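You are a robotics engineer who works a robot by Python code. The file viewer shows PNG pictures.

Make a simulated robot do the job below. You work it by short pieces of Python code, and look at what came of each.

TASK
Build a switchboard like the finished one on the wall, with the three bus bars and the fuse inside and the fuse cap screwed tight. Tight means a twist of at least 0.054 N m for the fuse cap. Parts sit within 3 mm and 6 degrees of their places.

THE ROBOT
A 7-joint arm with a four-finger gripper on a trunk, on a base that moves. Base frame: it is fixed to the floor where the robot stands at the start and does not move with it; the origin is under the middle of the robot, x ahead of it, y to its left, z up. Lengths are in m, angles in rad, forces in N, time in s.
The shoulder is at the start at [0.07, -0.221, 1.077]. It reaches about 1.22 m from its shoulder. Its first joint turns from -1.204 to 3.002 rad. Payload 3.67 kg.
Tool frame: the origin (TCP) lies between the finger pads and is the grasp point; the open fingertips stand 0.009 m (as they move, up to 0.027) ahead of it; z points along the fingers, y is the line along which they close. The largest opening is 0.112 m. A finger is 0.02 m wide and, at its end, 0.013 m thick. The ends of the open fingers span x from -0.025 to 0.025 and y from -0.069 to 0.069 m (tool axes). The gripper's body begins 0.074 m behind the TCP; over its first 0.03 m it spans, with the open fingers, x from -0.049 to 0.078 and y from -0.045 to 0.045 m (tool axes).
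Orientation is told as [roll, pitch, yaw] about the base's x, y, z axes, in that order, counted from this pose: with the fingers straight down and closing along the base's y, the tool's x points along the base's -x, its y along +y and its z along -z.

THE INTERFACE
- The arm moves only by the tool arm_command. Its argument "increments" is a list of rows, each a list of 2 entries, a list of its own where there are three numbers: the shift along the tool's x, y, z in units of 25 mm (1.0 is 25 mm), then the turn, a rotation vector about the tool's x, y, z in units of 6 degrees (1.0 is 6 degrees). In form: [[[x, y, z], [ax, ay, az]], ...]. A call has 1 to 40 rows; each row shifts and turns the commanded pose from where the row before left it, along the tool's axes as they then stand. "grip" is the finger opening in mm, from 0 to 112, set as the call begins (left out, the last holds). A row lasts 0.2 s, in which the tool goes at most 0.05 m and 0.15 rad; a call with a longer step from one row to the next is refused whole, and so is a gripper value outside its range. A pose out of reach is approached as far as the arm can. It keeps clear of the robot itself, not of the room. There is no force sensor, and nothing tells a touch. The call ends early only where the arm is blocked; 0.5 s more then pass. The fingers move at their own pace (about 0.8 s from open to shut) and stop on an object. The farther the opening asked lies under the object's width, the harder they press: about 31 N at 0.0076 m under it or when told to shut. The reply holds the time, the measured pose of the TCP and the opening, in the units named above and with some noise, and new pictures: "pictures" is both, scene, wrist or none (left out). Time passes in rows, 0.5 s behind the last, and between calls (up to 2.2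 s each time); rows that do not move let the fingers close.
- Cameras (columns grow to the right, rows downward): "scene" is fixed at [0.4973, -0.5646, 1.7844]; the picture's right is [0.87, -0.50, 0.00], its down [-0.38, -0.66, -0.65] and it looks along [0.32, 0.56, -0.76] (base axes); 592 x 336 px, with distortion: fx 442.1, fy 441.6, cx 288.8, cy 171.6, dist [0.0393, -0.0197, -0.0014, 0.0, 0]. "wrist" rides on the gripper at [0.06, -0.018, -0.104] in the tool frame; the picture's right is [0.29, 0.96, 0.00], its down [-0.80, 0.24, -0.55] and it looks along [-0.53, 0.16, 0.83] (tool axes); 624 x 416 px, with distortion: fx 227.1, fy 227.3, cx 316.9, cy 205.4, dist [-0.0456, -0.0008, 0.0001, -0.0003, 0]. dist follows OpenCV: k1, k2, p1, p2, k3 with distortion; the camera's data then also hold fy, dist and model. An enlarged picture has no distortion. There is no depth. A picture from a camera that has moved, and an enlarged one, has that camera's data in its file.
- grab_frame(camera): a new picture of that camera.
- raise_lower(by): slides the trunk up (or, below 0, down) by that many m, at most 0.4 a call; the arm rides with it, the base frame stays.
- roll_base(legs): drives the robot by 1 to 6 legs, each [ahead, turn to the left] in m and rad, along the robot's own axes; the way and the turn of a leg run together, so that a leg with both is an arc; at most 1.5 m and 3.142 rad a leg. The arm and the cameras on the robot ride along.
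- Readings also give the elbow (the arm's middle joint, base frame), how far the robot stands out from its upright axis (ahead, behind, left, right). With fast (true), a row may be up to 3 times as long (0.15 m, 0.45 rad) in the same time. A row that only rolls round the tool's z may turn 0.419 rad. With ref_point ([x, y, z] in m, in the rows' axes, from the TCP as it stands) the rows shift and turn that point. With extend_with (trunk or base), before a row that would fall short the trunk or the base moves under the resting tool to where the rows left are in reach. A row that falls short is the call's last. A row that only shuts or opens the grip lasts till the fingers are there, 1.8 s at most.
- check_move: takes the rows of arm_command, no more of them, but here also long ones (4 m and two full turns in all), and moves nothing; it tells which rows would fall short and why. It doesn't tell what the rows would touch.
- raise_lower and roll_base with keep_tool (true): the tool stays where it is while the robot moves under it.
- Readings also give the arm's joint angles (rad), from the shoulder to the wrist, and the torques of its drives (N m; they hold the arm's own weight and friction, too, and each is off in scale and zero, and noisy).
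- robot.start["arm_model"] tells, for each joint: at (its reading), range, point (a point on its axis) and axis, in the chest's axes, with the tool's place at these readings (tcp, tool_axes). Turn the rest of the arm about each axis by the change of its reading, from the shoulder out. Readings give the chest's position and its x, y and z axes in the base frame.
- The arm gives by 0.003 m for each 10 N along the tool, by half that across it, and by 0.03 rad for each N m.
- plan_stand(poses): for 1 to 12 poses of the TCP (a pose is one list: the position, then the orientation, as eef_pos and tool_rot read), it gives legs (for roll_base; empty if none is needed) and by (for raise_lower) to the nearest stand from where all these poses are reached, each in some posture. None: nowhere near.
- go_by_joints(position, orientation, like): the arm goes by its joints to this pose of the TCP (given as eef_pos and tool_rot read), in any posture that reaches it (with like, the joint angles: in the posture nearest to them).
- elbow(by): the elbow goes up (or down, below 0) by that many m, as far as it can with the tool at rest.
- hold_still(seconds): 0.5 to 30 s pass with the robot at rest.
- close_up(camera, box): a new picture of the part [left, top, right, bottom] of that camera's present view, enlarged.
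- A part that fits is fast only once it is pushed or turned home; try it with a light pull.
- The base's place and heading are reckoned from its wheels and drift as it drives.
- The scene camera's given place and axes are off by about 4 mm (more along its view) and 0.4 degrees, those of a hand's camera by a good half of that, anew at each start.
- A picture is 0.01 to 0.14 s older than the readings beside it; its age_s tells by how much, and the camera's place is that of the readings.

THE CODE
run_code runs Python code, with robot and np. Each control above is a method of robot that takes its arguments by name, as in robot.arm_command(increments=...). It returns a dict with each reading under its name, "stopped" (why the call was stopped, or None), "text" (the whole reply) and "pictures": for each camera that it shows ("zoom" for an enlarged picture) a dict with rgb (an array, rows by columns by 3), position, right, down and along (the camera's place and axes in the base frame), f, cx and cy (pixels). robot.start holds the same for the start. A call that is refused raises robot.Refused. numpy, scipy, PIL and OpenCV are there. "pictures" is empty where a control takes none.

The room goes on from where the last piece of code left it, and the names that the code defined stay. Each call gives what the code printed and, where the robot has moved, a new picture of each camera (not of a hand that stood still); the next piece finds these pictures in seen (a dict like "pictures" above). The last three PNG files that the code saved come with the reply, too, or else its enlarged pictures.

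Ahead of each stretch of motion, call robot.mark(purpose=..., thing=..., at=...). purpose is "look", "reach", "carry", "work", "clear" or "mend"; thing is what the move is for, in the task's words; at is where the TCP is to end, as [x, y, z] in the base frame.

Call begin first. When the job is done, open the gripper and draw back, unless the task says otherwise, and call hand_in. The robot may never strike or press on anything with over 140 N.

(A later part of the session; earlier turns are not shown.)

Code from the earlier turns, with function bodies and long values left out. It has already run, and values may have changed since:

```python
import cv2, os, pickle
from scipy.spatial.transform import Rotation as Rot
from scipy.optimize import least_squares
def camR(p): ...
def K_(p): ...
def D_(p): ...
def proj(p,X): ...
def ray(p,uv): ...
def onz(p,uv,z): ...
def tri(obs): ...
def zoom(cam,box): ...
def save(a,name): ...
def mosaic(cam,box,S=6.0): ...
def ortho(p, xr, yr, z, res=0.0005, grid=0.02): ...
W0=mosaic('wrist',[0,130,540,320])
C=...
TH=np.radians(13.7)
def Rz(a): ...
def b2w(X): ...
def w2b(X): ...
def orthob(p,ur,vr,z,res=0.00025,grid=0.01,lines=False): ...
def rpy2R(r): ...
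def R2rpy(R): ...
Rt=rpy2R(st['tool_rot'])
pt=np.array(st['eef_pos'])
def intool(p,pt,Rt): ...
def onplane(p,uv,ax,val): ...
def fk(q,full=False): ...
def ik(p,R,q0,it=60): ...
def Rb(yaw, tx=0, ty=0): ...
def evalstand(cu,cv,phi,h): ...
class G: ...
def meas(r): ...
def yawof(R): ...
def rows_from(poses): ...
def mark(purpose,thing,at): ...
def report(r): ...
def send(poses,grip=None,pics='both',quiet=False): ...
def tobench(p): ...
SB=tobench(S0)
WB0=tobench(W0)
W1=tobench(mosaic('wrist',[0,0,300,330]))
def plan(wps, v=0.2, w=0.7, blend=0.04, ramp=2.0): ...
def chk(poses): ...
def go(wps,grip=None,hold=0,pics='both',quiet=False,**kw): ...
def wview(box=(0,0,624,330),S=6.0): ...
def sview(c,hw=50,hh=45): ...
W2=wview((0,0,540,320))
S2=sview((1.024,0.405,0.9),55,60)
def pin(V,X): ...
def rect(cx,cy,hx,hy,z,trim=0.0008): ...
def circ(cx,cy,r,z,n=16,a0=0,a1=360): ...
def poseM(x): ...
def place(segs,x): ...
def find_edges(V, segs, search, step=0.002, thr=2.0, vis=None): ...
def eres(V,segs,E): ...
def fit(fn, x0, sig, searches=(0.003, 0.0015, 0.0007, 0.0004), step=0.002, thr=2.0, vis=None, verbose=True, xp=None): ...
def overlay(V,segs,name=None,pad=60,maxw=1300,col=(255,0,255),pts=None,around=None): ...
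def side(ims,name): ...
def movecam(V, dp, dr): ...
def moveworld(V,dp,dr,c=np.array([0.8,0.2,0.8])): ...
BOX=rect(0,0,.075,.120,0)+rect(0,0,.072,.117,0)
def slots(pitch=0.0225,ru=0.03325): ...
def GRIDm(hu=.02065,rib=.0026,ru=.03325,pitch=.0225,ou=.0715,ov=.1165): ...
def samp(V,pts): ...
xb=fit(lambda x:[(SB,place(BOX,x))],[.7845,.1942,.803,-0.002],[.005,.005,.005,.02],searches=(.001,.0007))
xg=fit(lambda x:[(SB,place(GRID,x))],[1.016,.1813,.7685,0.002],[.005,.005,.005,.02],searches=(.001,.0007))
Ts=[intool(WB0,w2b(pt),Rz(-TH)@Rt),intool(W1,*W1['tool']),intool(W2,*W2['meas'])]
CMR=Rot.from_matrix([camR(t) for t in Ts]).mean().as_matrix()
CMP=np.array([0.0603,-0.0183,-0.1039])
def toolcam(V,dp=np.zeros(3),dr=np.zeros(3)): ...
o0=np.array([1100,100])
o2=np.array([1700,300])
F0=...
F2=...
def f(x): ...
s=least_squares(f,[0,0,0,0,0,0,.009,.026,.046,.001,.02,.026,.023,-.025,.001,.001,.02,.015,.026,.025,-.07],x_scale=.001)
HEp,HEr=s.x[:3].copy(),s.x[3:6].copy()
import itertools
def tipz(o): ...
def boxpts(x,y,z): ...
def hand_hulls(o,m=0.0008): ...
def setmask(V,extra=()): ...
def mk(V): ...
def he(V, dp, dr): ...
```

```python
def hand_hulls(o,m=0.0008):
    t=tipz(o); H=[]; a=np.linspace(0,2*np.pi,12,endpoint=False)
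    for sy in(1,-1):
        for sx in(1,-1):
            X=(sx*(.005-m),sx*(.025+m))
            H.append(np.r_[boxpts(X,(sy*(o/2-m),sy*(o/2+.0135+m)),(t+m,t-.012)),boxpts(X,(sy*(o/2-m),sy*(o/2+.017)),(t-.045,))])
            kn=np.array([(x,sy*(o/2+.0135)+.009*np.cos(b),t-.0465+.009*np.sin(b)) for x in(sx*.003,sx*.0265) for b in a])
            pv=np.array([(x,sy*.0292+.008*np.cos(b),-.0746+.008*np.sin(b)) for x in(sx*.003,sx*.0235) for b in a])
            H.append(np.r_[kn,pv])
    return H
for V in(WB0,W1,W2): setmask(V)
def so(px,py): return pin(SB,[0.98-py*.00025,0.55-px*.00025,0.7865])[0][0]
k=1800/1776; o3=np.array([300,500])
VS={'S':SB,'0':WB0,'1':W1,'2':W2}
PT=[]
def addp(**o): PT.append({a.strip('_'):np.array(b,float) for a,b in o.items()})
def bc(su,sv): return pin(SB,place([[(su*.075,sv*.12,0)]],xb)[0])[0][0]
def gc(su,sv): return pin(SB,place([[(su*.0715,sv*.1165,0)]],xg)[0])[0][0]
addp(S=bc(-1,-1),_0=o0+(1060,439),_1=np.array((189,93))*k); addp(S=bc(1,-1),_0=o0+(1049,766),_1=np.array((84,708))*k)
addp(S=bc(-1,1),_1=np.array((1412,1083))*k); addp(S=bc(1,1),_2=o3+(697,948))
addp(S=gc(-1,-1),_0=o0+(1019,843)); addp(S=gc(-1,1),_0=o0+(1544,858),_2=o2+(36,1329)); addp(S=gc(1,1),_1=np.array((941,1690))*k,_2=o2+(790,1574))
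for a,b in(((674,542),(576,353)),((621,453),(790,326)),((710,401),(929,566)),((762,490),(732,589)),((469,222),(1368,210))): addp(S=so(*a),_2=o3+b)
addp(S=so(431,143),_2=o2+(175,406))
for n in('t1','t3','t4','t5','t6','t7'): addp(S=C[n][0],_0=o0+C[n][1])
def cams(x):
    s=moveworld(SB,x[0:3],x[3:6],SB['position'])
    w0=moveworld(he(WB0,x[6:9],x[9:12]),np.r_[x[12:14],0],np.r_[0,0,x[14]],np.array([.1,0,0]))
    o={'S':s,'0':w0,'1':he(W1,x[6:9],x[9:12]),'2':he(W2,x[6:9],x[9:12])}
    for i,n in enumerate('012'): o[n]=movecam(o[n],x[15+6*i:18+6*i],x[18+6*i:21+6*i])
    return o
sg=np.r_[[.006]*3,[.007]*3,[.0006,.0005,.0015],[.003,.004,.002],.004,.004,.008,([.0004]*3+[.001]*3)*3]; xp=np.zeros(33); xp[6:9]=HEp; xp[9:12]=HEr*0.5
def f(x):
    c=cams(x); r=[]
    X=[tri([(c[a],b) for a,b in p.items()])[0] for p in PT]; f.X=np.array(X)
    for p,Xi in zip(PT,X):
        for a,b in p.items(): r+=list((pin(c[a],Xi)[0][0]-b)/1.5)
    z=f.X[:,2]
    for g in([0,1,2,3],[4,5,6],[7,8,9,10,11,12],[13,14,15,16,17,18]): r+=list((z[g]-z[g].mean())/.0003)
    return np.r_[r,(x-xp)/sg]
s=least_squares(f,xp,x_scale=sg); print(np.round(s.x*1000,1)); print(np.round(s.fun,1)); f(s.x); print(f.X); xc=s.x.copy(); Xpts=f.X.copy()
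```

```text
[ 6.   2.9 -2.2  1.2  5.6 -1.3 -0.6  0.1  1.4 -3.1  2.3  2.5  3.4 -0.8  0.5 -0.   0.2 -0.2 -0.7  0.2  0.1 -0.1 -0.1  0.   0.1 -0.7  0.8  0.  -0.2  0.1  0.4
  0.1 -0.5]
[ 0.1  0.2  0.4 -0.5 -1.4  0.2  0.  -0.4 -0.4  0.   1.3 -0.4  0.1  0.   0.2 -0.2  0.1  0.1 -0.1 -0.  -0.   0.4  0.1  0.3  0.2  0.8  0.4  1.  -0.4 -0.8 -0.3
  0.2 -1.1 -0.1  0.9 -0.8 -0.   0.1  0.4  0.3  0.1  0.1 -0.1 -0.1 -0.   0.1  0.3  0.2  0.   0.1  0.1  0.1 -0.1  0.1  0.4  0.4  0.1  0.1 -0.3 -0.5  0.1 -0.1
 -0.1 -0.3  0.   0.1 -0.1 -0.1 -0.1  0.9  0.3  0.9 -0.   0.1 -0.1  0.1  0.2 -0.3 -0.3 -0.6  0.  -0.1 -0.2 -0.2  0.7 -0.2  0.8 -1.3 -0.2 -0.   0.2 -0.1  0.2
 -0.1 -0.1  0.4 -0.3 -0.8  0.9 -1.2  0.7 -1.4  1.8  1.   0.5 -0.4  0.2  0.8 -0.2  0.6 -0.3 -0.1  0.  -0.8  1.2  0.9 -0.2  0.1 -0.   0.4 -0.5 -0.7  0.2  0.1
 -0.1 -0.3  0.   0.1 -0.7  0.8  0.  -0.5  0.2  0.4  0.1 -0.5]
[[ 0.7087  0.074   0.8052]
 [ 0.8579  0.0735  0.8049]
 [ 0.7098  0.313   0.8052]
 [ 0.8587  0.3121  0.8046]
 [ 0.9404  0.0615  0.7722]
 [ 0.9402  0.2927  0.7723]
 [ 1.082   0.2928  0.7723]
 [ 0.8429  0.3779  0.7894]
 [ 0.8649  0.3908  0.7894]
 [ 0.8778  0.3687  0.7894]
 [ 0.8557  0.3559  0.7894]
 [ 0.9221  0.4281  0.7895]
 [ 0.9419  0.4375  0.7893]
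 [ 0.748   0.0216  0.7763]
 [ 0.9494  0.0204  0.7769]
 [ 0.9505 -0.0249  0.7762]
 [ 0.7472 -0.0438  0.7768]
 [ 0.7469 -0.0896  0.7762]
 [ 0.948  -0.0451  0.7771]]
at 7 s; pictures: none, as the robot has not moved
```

```python
cc=cams(xc); SBc=cc['S']; HEp,HEr=xc[6:9].copy(),xc[9:12].copy(); W2c=cc['2']
def fixS(V): return moveworld(V,xc[0:3],xc[3:6],V['position'])
for n,a,b in [('blk top L near',(535,957),(940,256)),('blk R far',(945,1167),(641,1382)),('grid',(741,1381),(36,1329))]:
    print(n,tri([(fixS(S2),(np.array(a)-.5)/2),(W2c,o2+b)]))
save(cv2.resize(S2['rgb'][500:650,340:510],None,fx=7,fy=7,interpolation=cv2.INTER_CUBIC),'b.png')
def BAR(L,hb=.002,wb=.0015,eb=.004,w=.004): return rect(0,0,w,L/2,0,.001)+rect(0,0,wb,L/2-eb,hb,.0005)
BL={'black':.165,'red':.2,'green':.13}
xbar={}
for n,x0 in(('black',[1.025,.404,.774,np.radians(7.4)]),('red',[.9785,.442,.774,np.radians(1.4)]),('green',[1.069,.413,.774,np.radians(-.3)])):
    xbar[n]=fit(lambda x:[(V,place(BAR(BL[n],*x[4:7]),x[:4])) for V in(W2c,SBc)],x0+[.002,.0015,.004],[.003,.003,.002,.02,.001,.0005,.002],searches=(.001,.0007,.0005,.0004)); print(n,xbar[n],np.degrees(xbar[n][3]))
al=np.concatenate([place(BAR(BL[n],*x[4:7]),x[:4]) for n,x in xbar.items()])
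side([overlay(W2c,al,maxw=1100),overlay(SBc,al,maxw=1000,pad=20)],'a.png')
```

```text
blk top L near (array([1.0112, 0.4838, 0.7719]), [np.float64(0.00011067702252812), np.float64(0.00011067702252842452)])
blk R far (array([1.039 , 0.3234, 0.7717]), [np.float64(0.0003987079100057787), np.float64(0.0003987079100053941)])
grid (array([0.9404, 0.2921, 0.772 ]), [np.float64(0.00015653242655077297), np.float64(0.0001565324265507269)])
  n [275, 281] med px [0.43, 0.81]
black [1.0246 0.4039 0.7746 0.1209 0.001  0.0013 0.0046] 6.9265739532918955
  n [150, 394] med px [0.81, 0.41]
red [0.979  0.4406 0.773  0.0243 0.0031 0.0023 0.0043] 1.390866765928869
  n [85, 193] med px [0.31, 0.85]
green [ 1.0691  0.4123  0.7736 -0.0097  0.0004  0.0021  0.002 ] -0.5530940554325781
at 7 s; pictures: b.png, a.png
```

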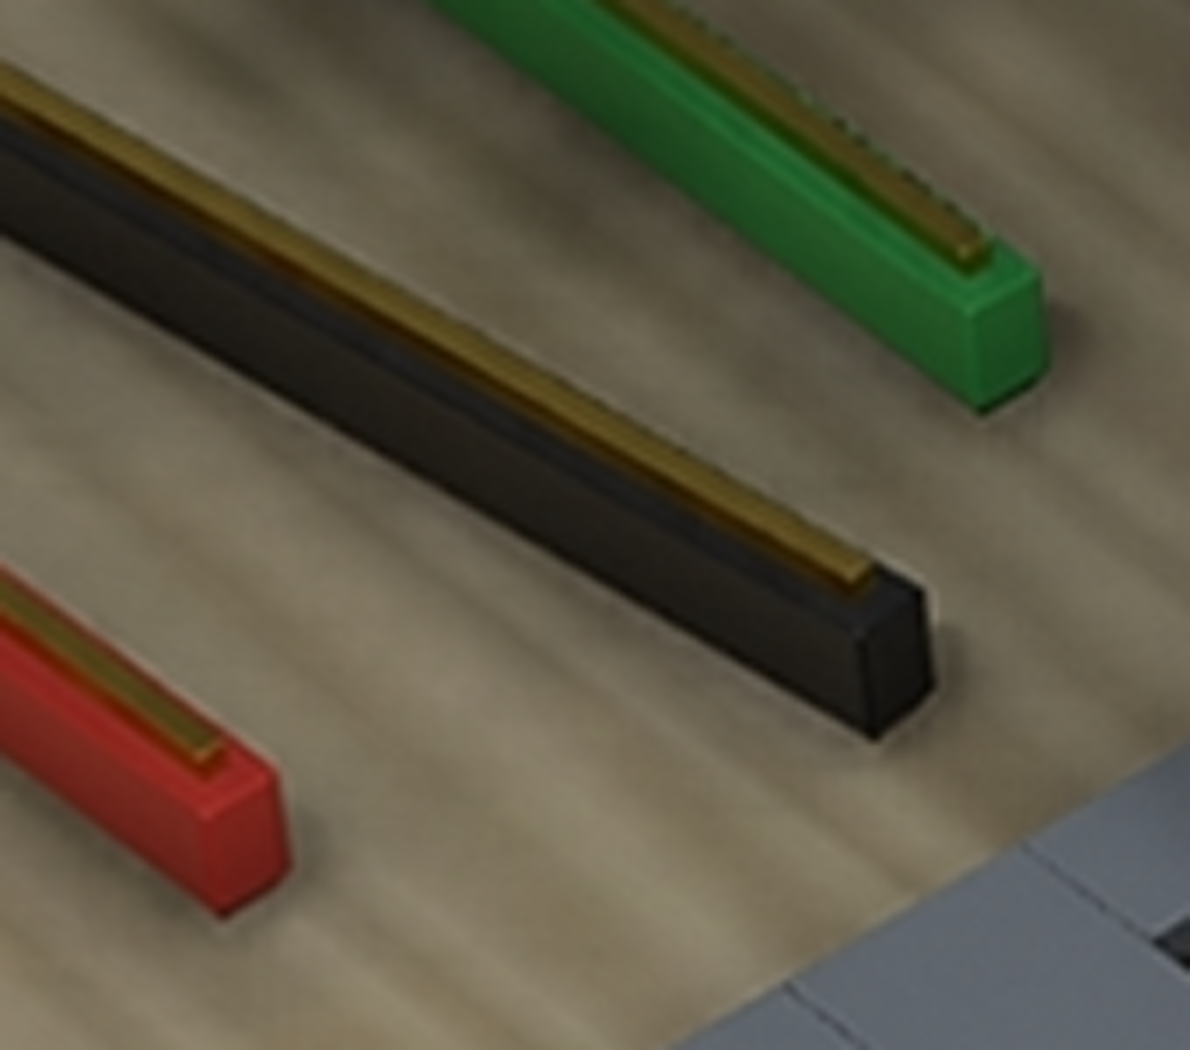

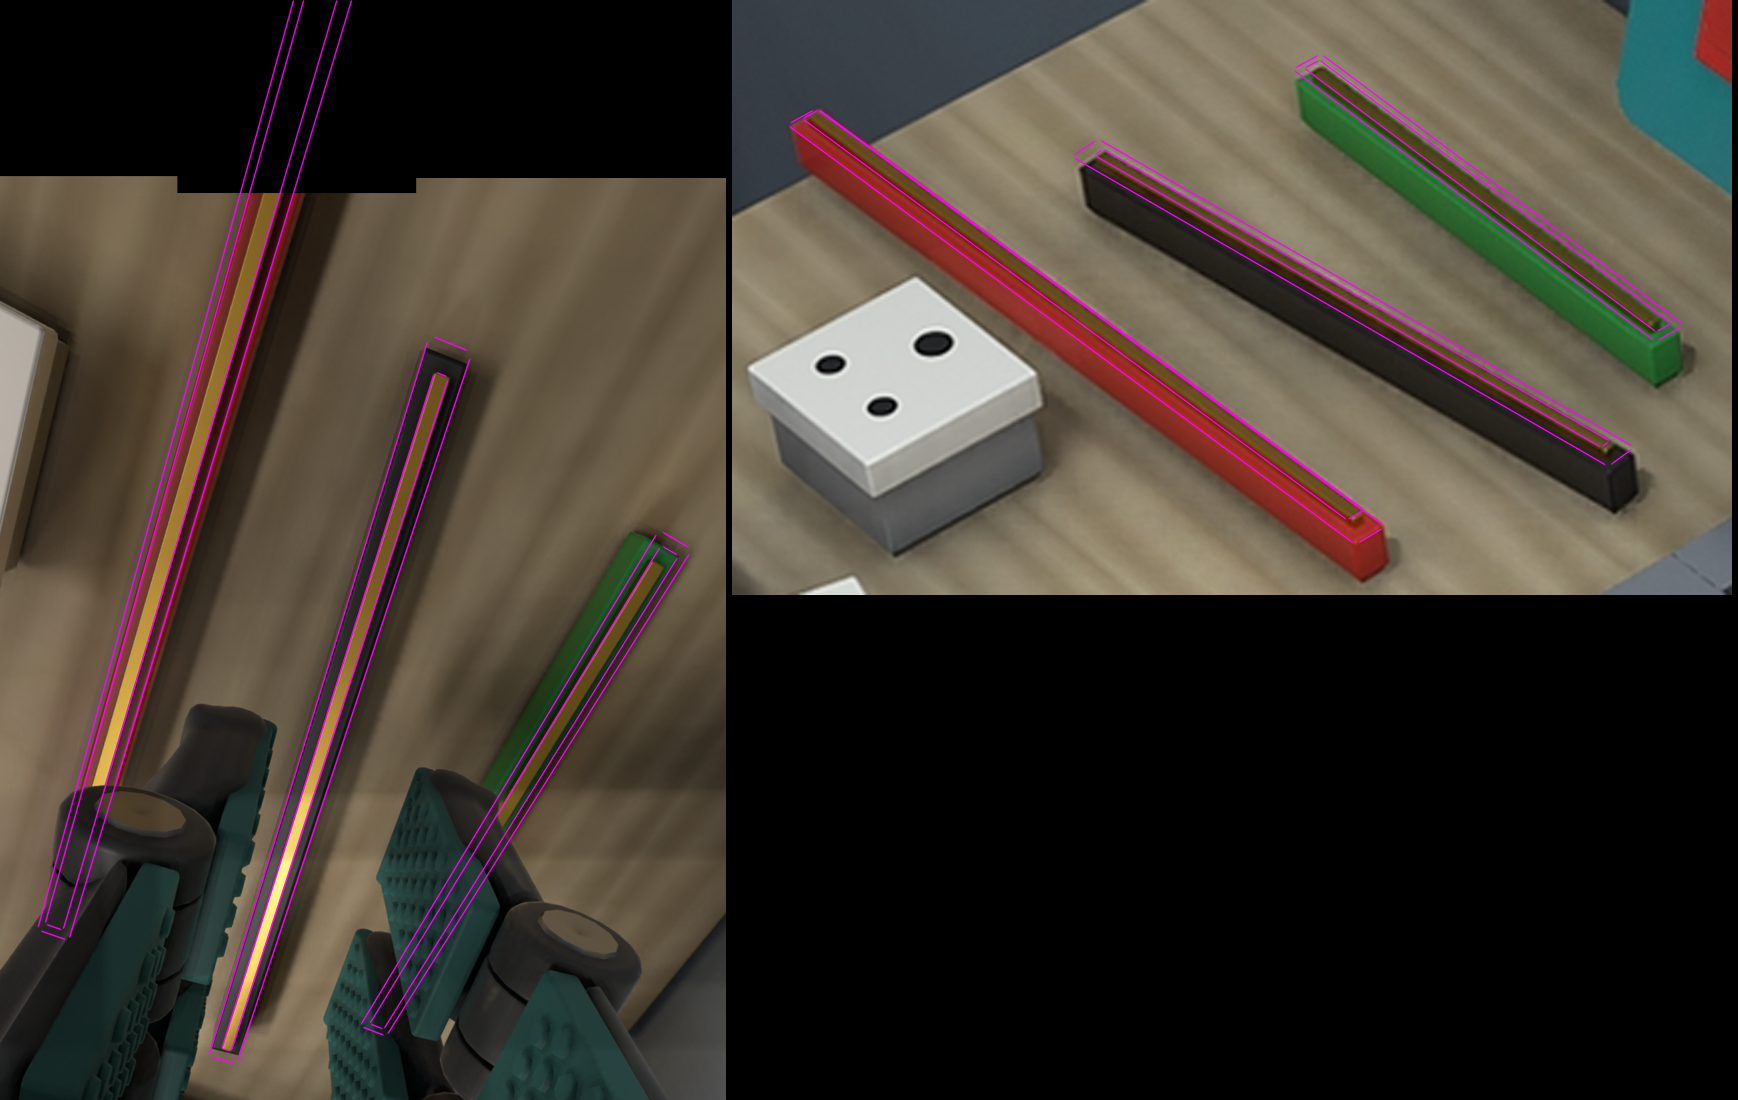

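```python
s2=fixS(S2); top=onplane(s2,np.array([858,628])/7+[340,500],2,0.772)[0]
print('bar bottom z',[ (z,np.round(onplane(s2,np.array([877,741])/7+[340,500],2,z)[0]-top,4)) for z in(0.759,0.760,0.761,0.762)])
def toolpose(V):
    R=camR(V).T@CMR; return V['position']-R@CMP,R
def resync():
    # take the hand camera's reported place as the tool's present pose
    V=tobench(G.r['pictures']['wrist']); p,R=toolpose(V)
    print('resync',np.round((p-G.p)*1000,2),np.round(np.degrees(Rot.from_matrix(R@G.R.T).as_rotvec()),2)); G.p,G.R=p,R
_rep=report
def report(r):
    _rep(r)
    if 'wrist' in r['pictures']:
        p,R=toolpose(tobench(r['pictures']['wrist'])); print('  by cam: err',np.round((p-G.p)*1000,2),'rot',np.round(np.degrees(Rot.from_matrix(R@G.R.T).as_rotvec()),2))
resync()
T=np.array([1.0251,.4036,.7900]); Rg=Rb(-83.0)
mark('reach','black bus bar',T)
go([(T+[0,0,.03],Rg),(T,Rg,0.08)],blend=0.01)
r=send([(G.p,G.R)],grip=0)
```

```text
bar bottom z [(0.759, array([ 0.0008,  0.0005, -0.013 ])), (0.76, array([ 0.0002, -0.0005, -0.012 ])), (0.761, array([-0.0005, -0.0014, -0.011 ])), (0.762, array([-0.0012, -0.0024, -0.01  ]))]
resync [-0.75  2.03 -0.05] [-0.11  0.14  0.16]
t 8.6 stop None p [1026.6  404.6  789.8] err [ 1.5  1.  -0.2] rot err [-0.09 -0.18  0.14] open 22.2
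  q [ 2.1  -0.15 -0.03  1.26  0.13 -0.84  2.04] tau [ 59.99   3.07  -2.48 -13.81   0.14   0.11  -0.12] chest z 1.0769
  by cam: err [0.9  1.36 0.38] rot [-0.07 -0.03  0.11]
t 9.1 stop None p [1026.7  404.4  789.6] err [ 1.6  0.8 -0.4] rot err [ 0.22 -0.38  0.2 ] open 7.8
  q [ 2.1  -0.15 -0.03  1.27  0.13 -0.83  2.03] tau [ 60.21   2.48  -2.13 -13.97   0.21   0.15  -0.1 ] chest z 1.0769
  by cam: err [ 1.2   1.59 -0.22] rot [ 0.36 -0.29  0.16]
at 9 s; pictures: scene, wrist
```

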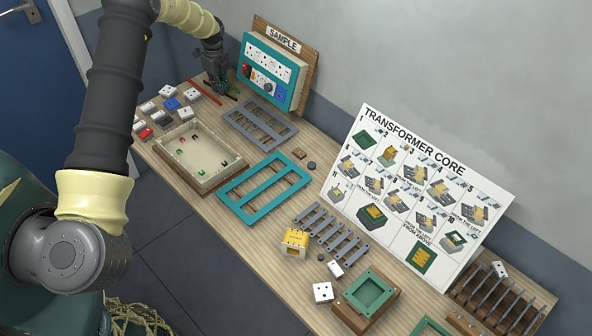

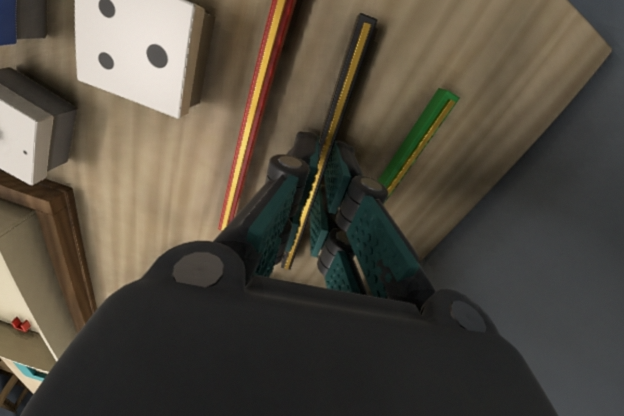

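```python
VIEWS={}
def look(name,box=(0,0,624,330),S=6.0):
    W=wview(box,S); setmask(W); VIEWS[name]=W; return he(W,HEp,HEr)
W3=look('blk_grip',(60,0,520,290))
def surf(x,y,z,d=0.006):
    g=[np.linspace(a,b,max(2,int(abs(b-a)/d)+1)) for a,b in(x,y,z)]; P=np.array(np.meshgrid(*g)).reshape(3,-1).T
    on=np.zeros(len(P),bool)
    for i in range(3): on|=(P[:,i]==g[i][0])|(P[:,i]==g[i][-1])
    return P[on]
def handpts(o):
    t=tipz(o); P=[surf((-.032,.032),(-.045,.045),(-.074,-.135)),surf((-.049,-.03),(-.02,.02),(-.08,-.13)),surf((.045,.078),(-.037,.0),(-.09,-.135))]
    a=np.linspace(0,2*np.pi,24,endpoint=False)
    for z in np.arange(-.135,-.28,-.012): r=.036 if z>-.165 else .05; P.append(np.c_[r*np.cos(a),r*np.sin(a),np.full(24,z)])
    for sy in(1,-1):
        for sx in(1,-1):
            P.append(surf((sx*.005,sx*.025),(sy*o/2,sy*(o/2+.013)),(t,t-.025),.003)); P.append(surf((sx*.005,sx*.025),(sy*o/2,sy*(o/2+.017)),(t-.025,t-.04),.004))
            for s in np.linspace(0,1,6):
                y=(o/2+.0135)*(1-s)+.0292*s; z=(t-.0465)*(1-s)-.0746*s; P.append(surf((sx*.004,sx*.026),(sy*(y-.008),sy*(y+.009)),(z-.006,z+.006)))
    return np.concatenate(P)
def ob(c,h,R=np.eye(3)): return (np.array(c,float),np.array(h,float),R)
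Rs_=Rot.from_rotvec([0,np.radians(18),0]).as_matrix(); sc0=np.array([1.0645,.196,.944])
ENV={'wall':ob((1.24,0,1),(.1,2,1)),'table':ob((.895,-.13,.71),(.245,.66,.05)),
 'sample':ob(sc0+Rs_@[.025,0,0],(.028,.127,.082),Rs_),'sboard':ob(sc0+Rs_@[.052,0,.02],(.006,.15,.125),Rs_),'sknob':ob(sc0+Rs_@[-.008,-.034,-.033],(.011,.015,.015),Rs_),'scap':ob(sc0+Rs_@[-.008,.067,-.033],(.011,.01,.01),Rs_),
 'boxN':ob((.7103,.193,.785),(.0015,.12,.02)),'boxF':ob((.8573,.193,.785),(.0015,.12,.02)),'boxL':ob((.7838,.3115,.785),(.075,.0015,.02)),'boxR':ob((.7838,.0745,.785),(.075,.0015,.02))}
def sdist(P,b):
    q=np.abs((P-b[0])@b[2])-b[1]; return np.linalg.norm(np.maximum(q,0),axis=1)+np.minimum(q.max(1),0)
def clear(poses,o,held=None,lim=0.02,skip=(),sub=3):
    H=handpts(o); ps=[(G.p,G.R)]+list(poses) if sub else list(poses); out={}
    seq=[]
    if sub:
        for (a,Ra),(b,Rb_) in zip(ps[:-1],ps[1:]):
            rv=Rot.from_matrix(Ra.T@Rb_).as_rotvec()
            seq+=[(a+(b-a)*t,Ra@Rot.from_rotvec(rv*t).as_matrix()) for t in(np.arange(sub)+1)/sub]
    else: seq=ps
    for i,(p,R) in enumerate(seq):
        for nm,Q in(('hand',H),('held',held)):
            if Q is None: continue
            P=Q@R.T+p
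            for n,b in ENV.items():
                if n in skip or np.linalg.norm(p-b[0])>np.linalg.norm(b[1])+.32: continue
                d=sdist(P,b).min()
                if d<lim and d<out.get((nm,n),(9,))[0]: out[(nm,n)]=(d,i//max(sub,1))
    print('clearance',{k[0]+':'+k[1]:(round(float(v[0])*1000,1),v[1]) for k,v in out.items()},'of',len(poses)); return out
def barpts(L): return surf((-L/2,L/2),(-.004,.004),(.016,.030))
BC=np.array([.7838,.1932]); ZR=.805
H=np.array([BC[0]+.036,BC[1],.817]); Rp=Rb(-90.1)
wps=[((1.022,.404,.845),G.R,0.15),((.93,.36,.875),Rb(-86)),((H[0],H[1],.87),Rp),(H,Rp,0.12)]
ps=plan(wps,blend=[.03,.08,.03]); clear(ps,.008,barpts(.163))
mark('carry','black bus bar',H); r=send(ps)
```

```text
clearance {'hand:table': (7.3, 0), 'held:table': (3.1, 0), 'hand:boxF': (18.7, 13)} of 14
t 12.4 stop None p [821.4 194.4 816. ] err [ 1.6  1.2 -1. ] rot err [ 0.17 -0.12 -0.15] open 7.8
  q [ 2.49 -0.08 -0.01  2.11  0.2  -0.39  1.99] tau [41.87  1.27 -2.06 -8.08  0.23  0.18 -0.12] chest z 1.0764
  by cam: err [ 1.46  1.18 -1.13] rot [ 0.27 -0.13 -0.13]
at 12 s; pictures: scene, wrist, 192_zoom.png, 193_zoom.png, 194_zoom.png
```

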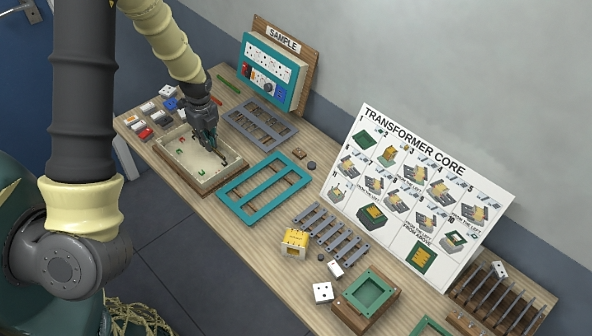

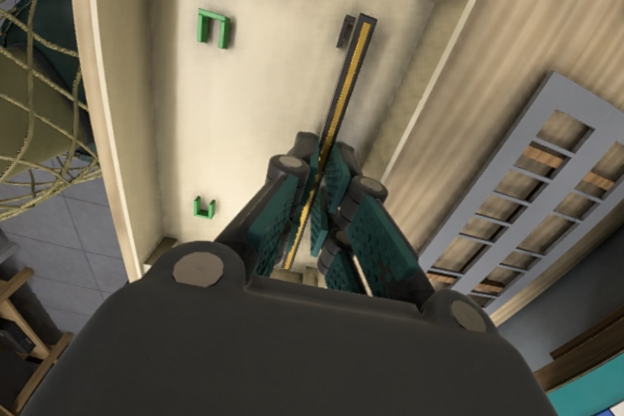

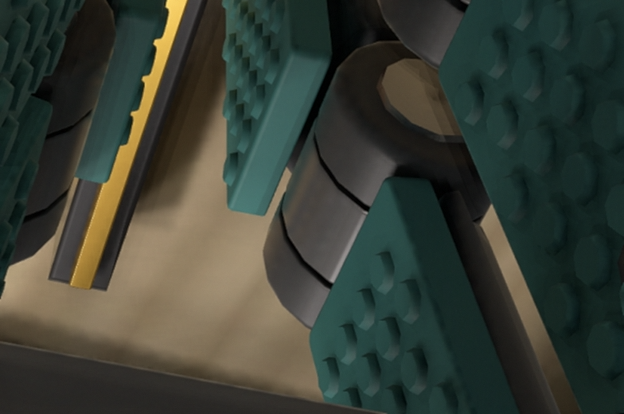

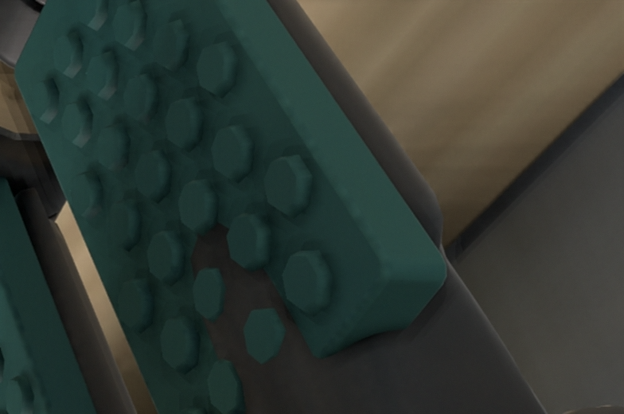

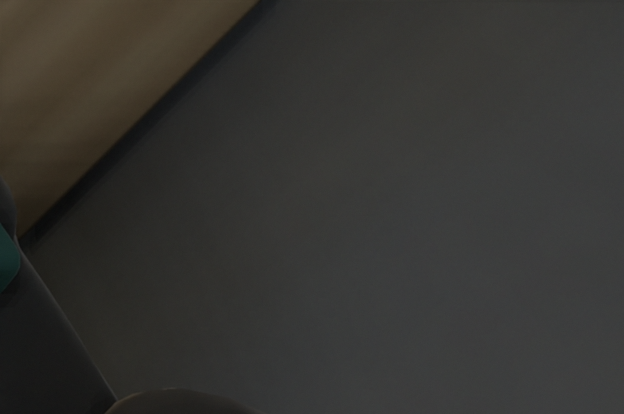

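```python
W4=look('blk_hover',(60,0,624,330)); S4=fixS(sview((.785,.193,.80),62,50))
def CLIP(u,v,sv,zt=0,h=.008,wi=.0045,wo=.0068,Li=.012,te=.0022):
    # top outline of a U clip; v = inner face of its end wall, sv = outward direction
    a=v-sv*Li; e=v+sv*te
    P=[(u-wo,a),(u-wo,e),(u+wo,e),(u+wo,a),(u+wi,a),(u+wi,v),(u-wi,v),(u-wi,a),(u-wo,a)]
    return [[(*P[i],zt),(*P[i+1],zt)] for i in range(8)]
def CLIPS(zt=-.030,du=.036,cl=.0005,**k):
    s=[]
    for u,L in((du,.163),(0,.198),(-du,.128)):
        for sv in(1,-1): s+=CLIP(u,sv*(L/2+cl),sv,zt,**k)
    return s
xb=np.array([*BC,ZR,-.0024]); M=place(BOX+CLIPS(),xb)
overlay(W4,M,'a.png',maxw=1600); overlay(S4,M,'b.png',maxw=1400)
```

```text
at 12 s; pictures: a.png, b.png
```

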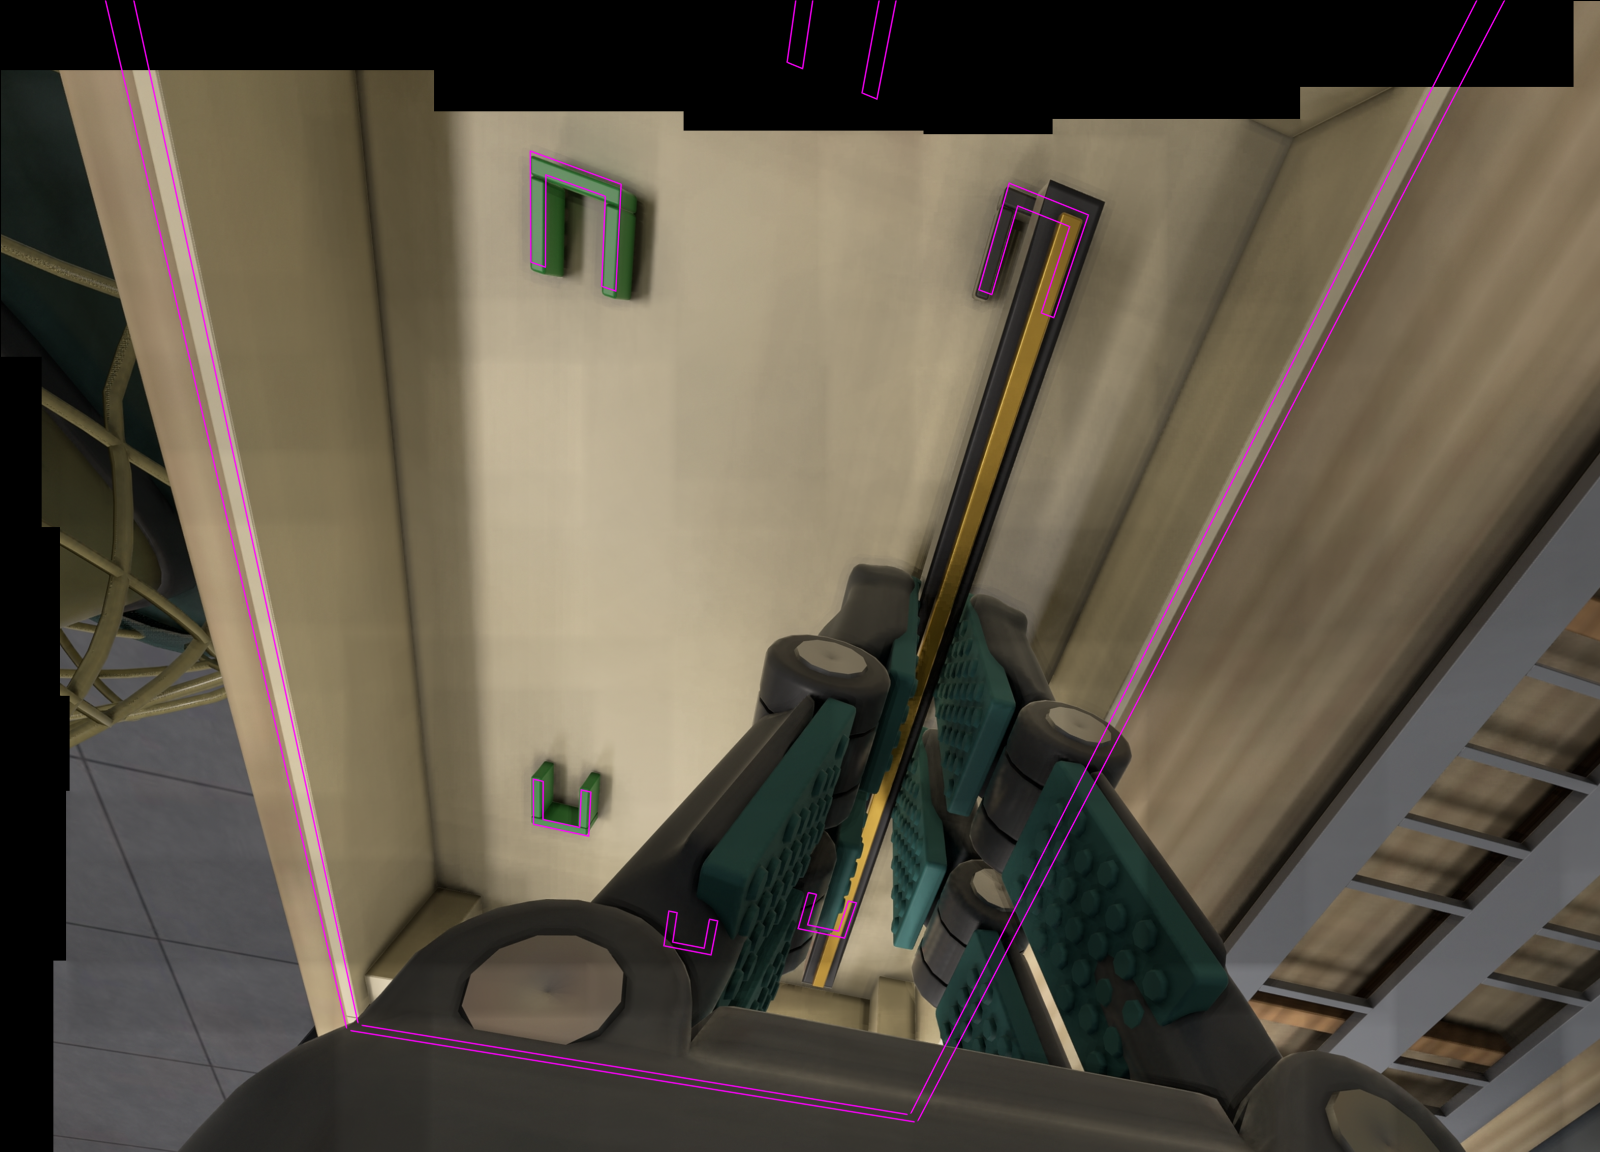

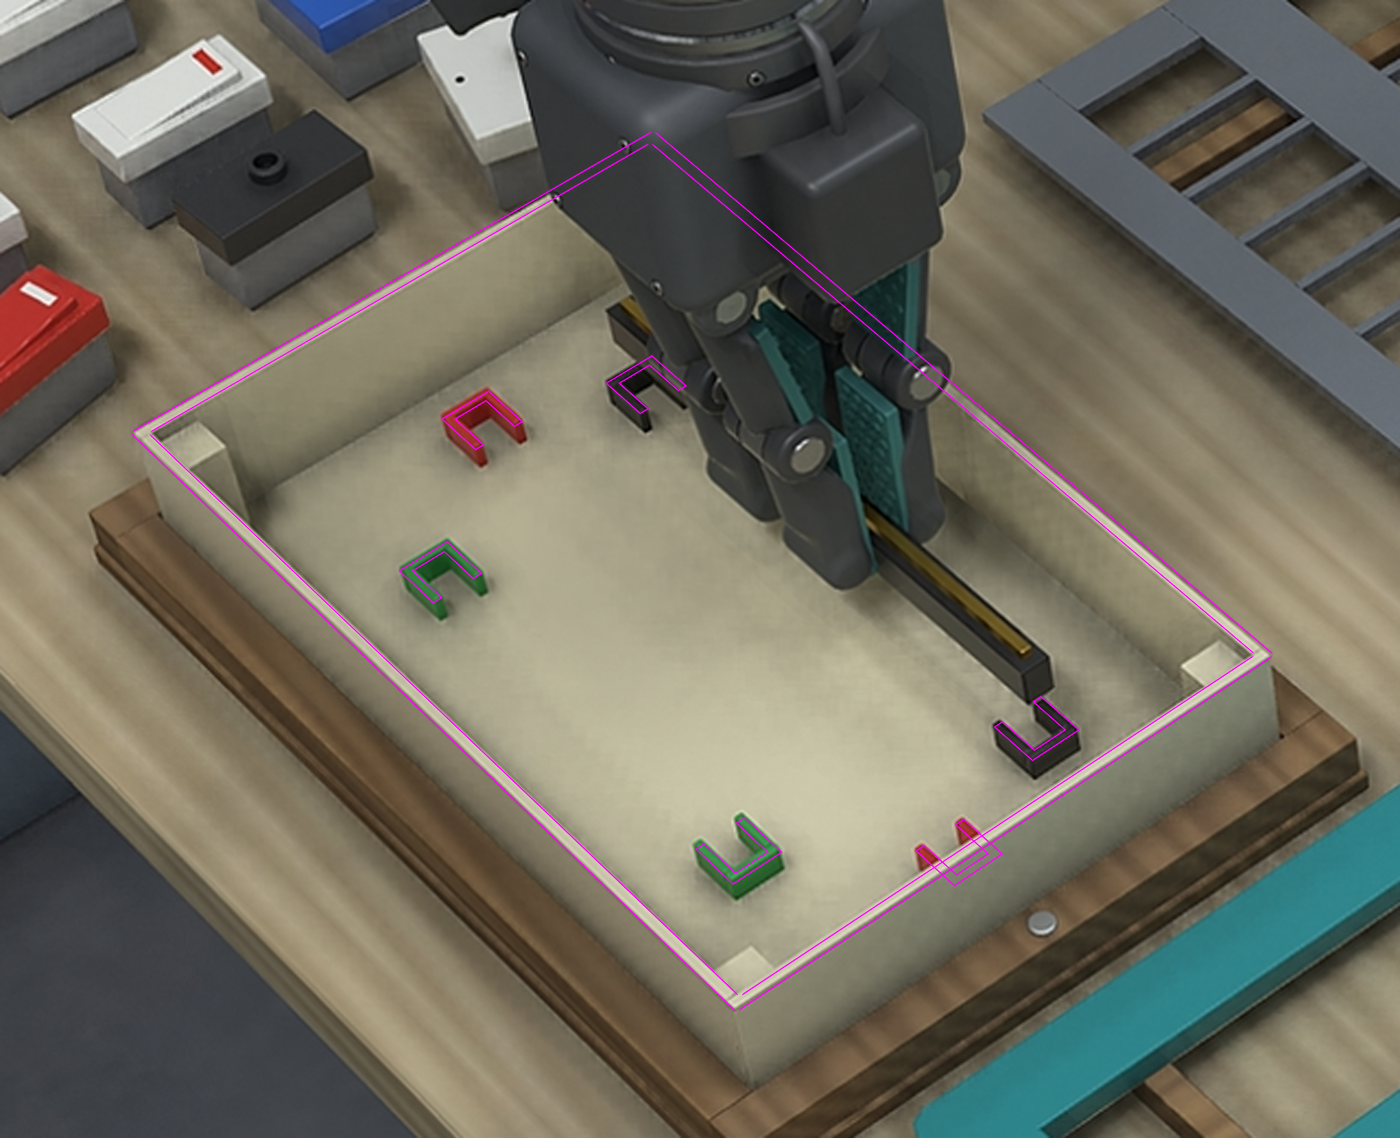

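```python
def BOXm(hu,hv,t): return rect(0,0,hu,hv,0)+rect(0,0,hu-t,hv-t,0)
def CLIPSm(zt,du,L0,dL,wi,wo,Li,te):
    s=[]
    for u,L in((du,L0),(0,L0+dL),(-du,L0-dL)):
        for sv in(1,-1): s+=CLIP(u,sv*L/2,sv,zt,wi=wi,wo=wo,Li=Li,te=te)
    return s
RAW={'0':WB0,'1':W1,'2':W2,'4':VIEWS['blk_hover']}
def model(x):
    b=place(BOXm(*x[23:26])+CLIPSm(*x[26:34]),x[15:19]); g=place(GRIDm(*x[34:40]),x[19:23]); return b,g
def cams2(x):
    o={'S':moveworld(SB,x[0:3],x[3:6],SB['position'])}
    for i,(n,V) in enumerate(RAW.items()):
        c=he(V,x[6:9],x[9:12])
        if n=='0': c=moveworld(c,np.r_[x[12:14],0],np.r_[0,0,x[14]],np.array([.1,0,0]))
        o[n]=movecam(c,x[40+6*i:43+6*i],x[43+6*i:46+6*i])
    return o
def fn(x):
    M=np.concatenate(model(x)); return [(V,M) for V in cams2(x).values()]
x0=np.r_[xc[:15],*BC,ZR,-.0024,1.0112,.1771,.7723,.001, .0746,.1194,.003, -.030,.036,.163,.035,.0045,.0068,.012,.0022, .0205,.0026,.033,.02237,.0709,.1157, xc[15:33],np.zeros(6)]
sig=np.r_[sg[:15],[.003]*3,.01,[.003]*3,.01,[.001]*3,.002,.001,.001,.001,.0005,.0005,.001,.0005,.0005,.0003,.0005,.0003,.001,.001,([.0004]*3+[.001]*3)*4]
xp2=x0.copy(); xp2[:15]=xp[:15]; xp2[40:]=0
import time; t=time.time()
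xf=fit(fn,x0,sig,searches=(.0011,.0007,.0005),step=.003,xp=xp2); print(time.time()-t)
print('scene',xf[:6]*1000,'\nhe',xf[6:12]*1000,'\ndrive',xf[12:15]*1000,'\nbox',xf[15:19]*1000,'grid',xf[19:23]*1000,'\nboxdim',xf[23:26]*1000,'\nclips',xf[26:34]*1000,'\ngriddim',xf[34:40]*1000,'\n',xf[40:].reshape(-1,6)*1000)
c=cams2(xf); b,g=model(xf); overlay(c['4'],np.r_[b,g],'a.png',maxw=1700)
```

```text
n [1449, 831, 1120, 409, 796] med px [0.11, 0.14, 0.21, 0.64, 0.26]
10.912302494049072
scene [ 3.4657 -1.4611 -2.8991  3.5663  4.9902 -1.8138] 
he [ 0.2708  0.2174  1.1966 -3.4202  0.35    2.9151] 
drive [ 2.0535 -0.0574 -0.7111] 
box [783.2419 192.9118 804.3701  -5.9111] grid [1011.1433  176.4326  772.3656   -3.5283] 
boxdim [ 74.6331 119.7714   2.7769] 
clips [-29.0418  35.8152 163.8198  34.3781   4.6349   6.7613  12.686    1.7785] 
griddim [ 20.3853   2.7938  32.8524  22.4362  71.2137 116.0398] 
 [[-0.0016  0.0177  0.0104  0.1605 -0.3383 -0.2254]
 [-0.0743 -0.5251  0.2229  0.1079 -0.3291  1.2454]
 [ 0.3052  0.0569 -0.2189  0.5393  0.9094  0.8863]
 [-0.0825  0.0368 -0.318  -1.1132 -0.6725 -1.3708]]
at 12 s; pictures: a.png
```

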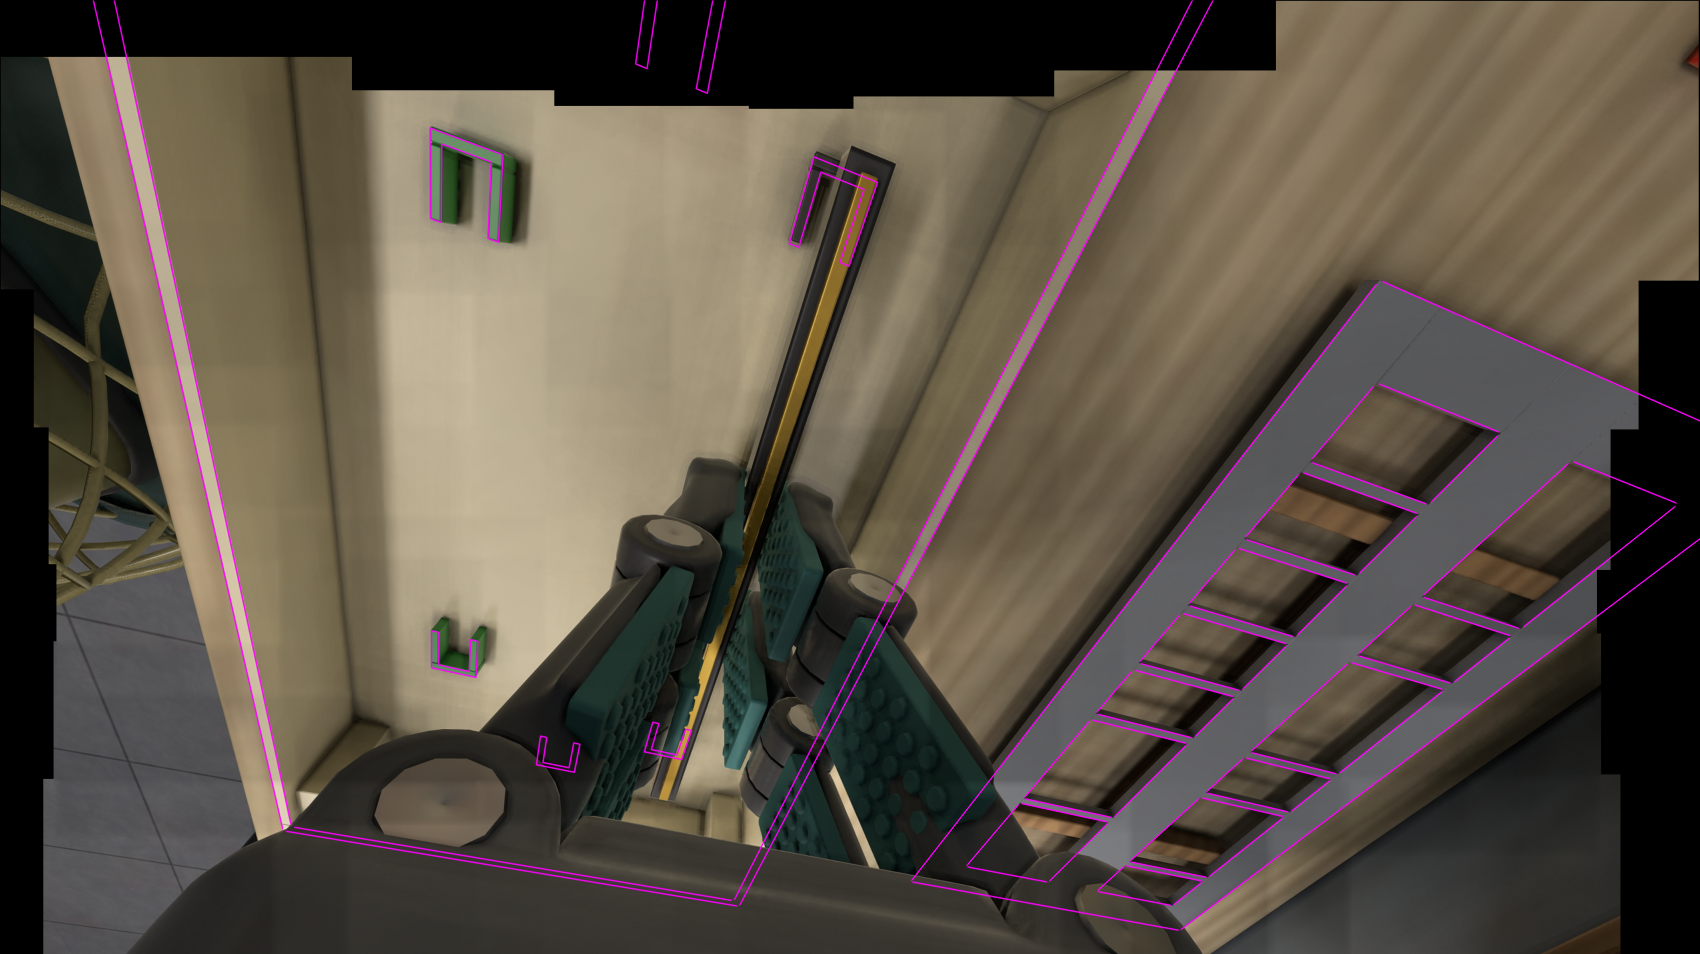

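```python
xc[:15]=xf[:15]; HEp,HEr=xf[6:9].copy(),xf[9:12].copy(); SBc=c['S']; W4c=c['4']; S4=fixS(sview((.785,.193,.80),62,50))
XB=xf[15:19].copy(); XG=xf[19:23].copy(); BOX=BOXm(*xf[23:26]); CLP=CLIPSm(*xf[26:34]); GRID=GRIDm(*xf[34:40])
def cuboid(V,x,c,h,sil=False,bev=.0003,trim=.0008):
    # visible edges of a box (centre c, half sizes h, in the frame x), bevels allowed for
    p,R=poseM(x); e=R.T@(V['position']-p)-np.array(c); out=[]
    for a in range(3):
        b,d=[i for i in range(3) if i!=a]
        for sb in(1,-1):
            for sd in(1,-1):
                f1,f2=sb*e[b]>h[b],sd*e[d]>h[d]
                if not(f1 or f2) or (sil and f1 and f2): continue
                P=np.zeros((2,3)); P[:,a]=[-h[a]+trim,h[a]-trim]; P[:,b]=sb*(h[b]-bev/2); P[:,d]=sd*(h[d]-bev/2); out.append(P+c)
    return out
def barfit(L,x0,views,sigL=0,searches=(.001,.0007,.0005,.0003)):
    E={id(V):cuboid(V,x0,(0,0,-.006),(.004,L/2,.006),sil=True) for V in views}
    def fn(x):
        o=[]
        for V in views:
            s=np.array(E[id(V)]); s[...,1]+=np.sign(s[...,1])*(x[6]-L)/2
            if V['f']<2000: s=np.r_[s,rect(0,0,x[7],x[6]/2-x[8],x[9],.0005)]
            o.append((V,place(s,x[:6])))
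        return o
    x=fit(fn,np.r_[x0,L,BR],[.002,.002,.002,.02,.01,.01,sigL]+[.0005*(sigL>0)]*3,searches=searches); return x,fn(x)
BR=[.0015,.004,.0015]
def scenemask(V,p,R,o):
    m=np.zeros(V['rgb'].shape[:2],np.uint8)
    Hs=hand_hulls(o,.0015)+[boxpts((-.034,.034),(-.047,.047),(-.072,-.14)),boxpts((-.051,0),(-.022,.022),(-.075,-.135)),boxpts((.04,.08),(-.04,.003),(-.088,-.135)),boxpts((-.05,.05),(-.05,.05),(-.14,-.28))]
    for h in Hs: cv2.fillConvexPoly(m,cv2.convexHull(pin(V,h@R.T+p)[0].astype(np.int32)),1)
    V['mask']=m; return V
p4,R4=toolpose(VIEWS['blk_hover']); scenemask(S4,p4,R4,.008)
x0=np.r_[p4+R4@[-.0014,0,.0178],np.radians(-.2),0,0]
x,o=barfit(.163,x0,[W4c,S4],sigL=.001); print(x*1000)
pb,Rb_=poseM(XB); print('bar in box frame',Rb_.T@(x[:3]-pb)*1000,'yaw',np.degrees(x[3]-XB[3]),'tilt',np.degrees(x[4:6]),'in tool',R4.T@(x[:3]-p4)*1000)
side([overlay(*o[0],maxw=1300),overlay(*o[1],maxw=1100,pad=15)],'a.png')
```

```text
n [147, 72] med px [0.32, 0.49]
[820.4154 194.2504 797.8754  -5.9911  -5.6891  -6.1256 162.8189   1.4389   4.0005   2.047 ]
bar in box frame [37.1649  1.5584 -6.4947] yaw -0.0045828815915652885 tilt [-0.326 -0.351] in tool [-0.2171 -0.8868 17.9874]
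at 12 s; pictures: a.png
```

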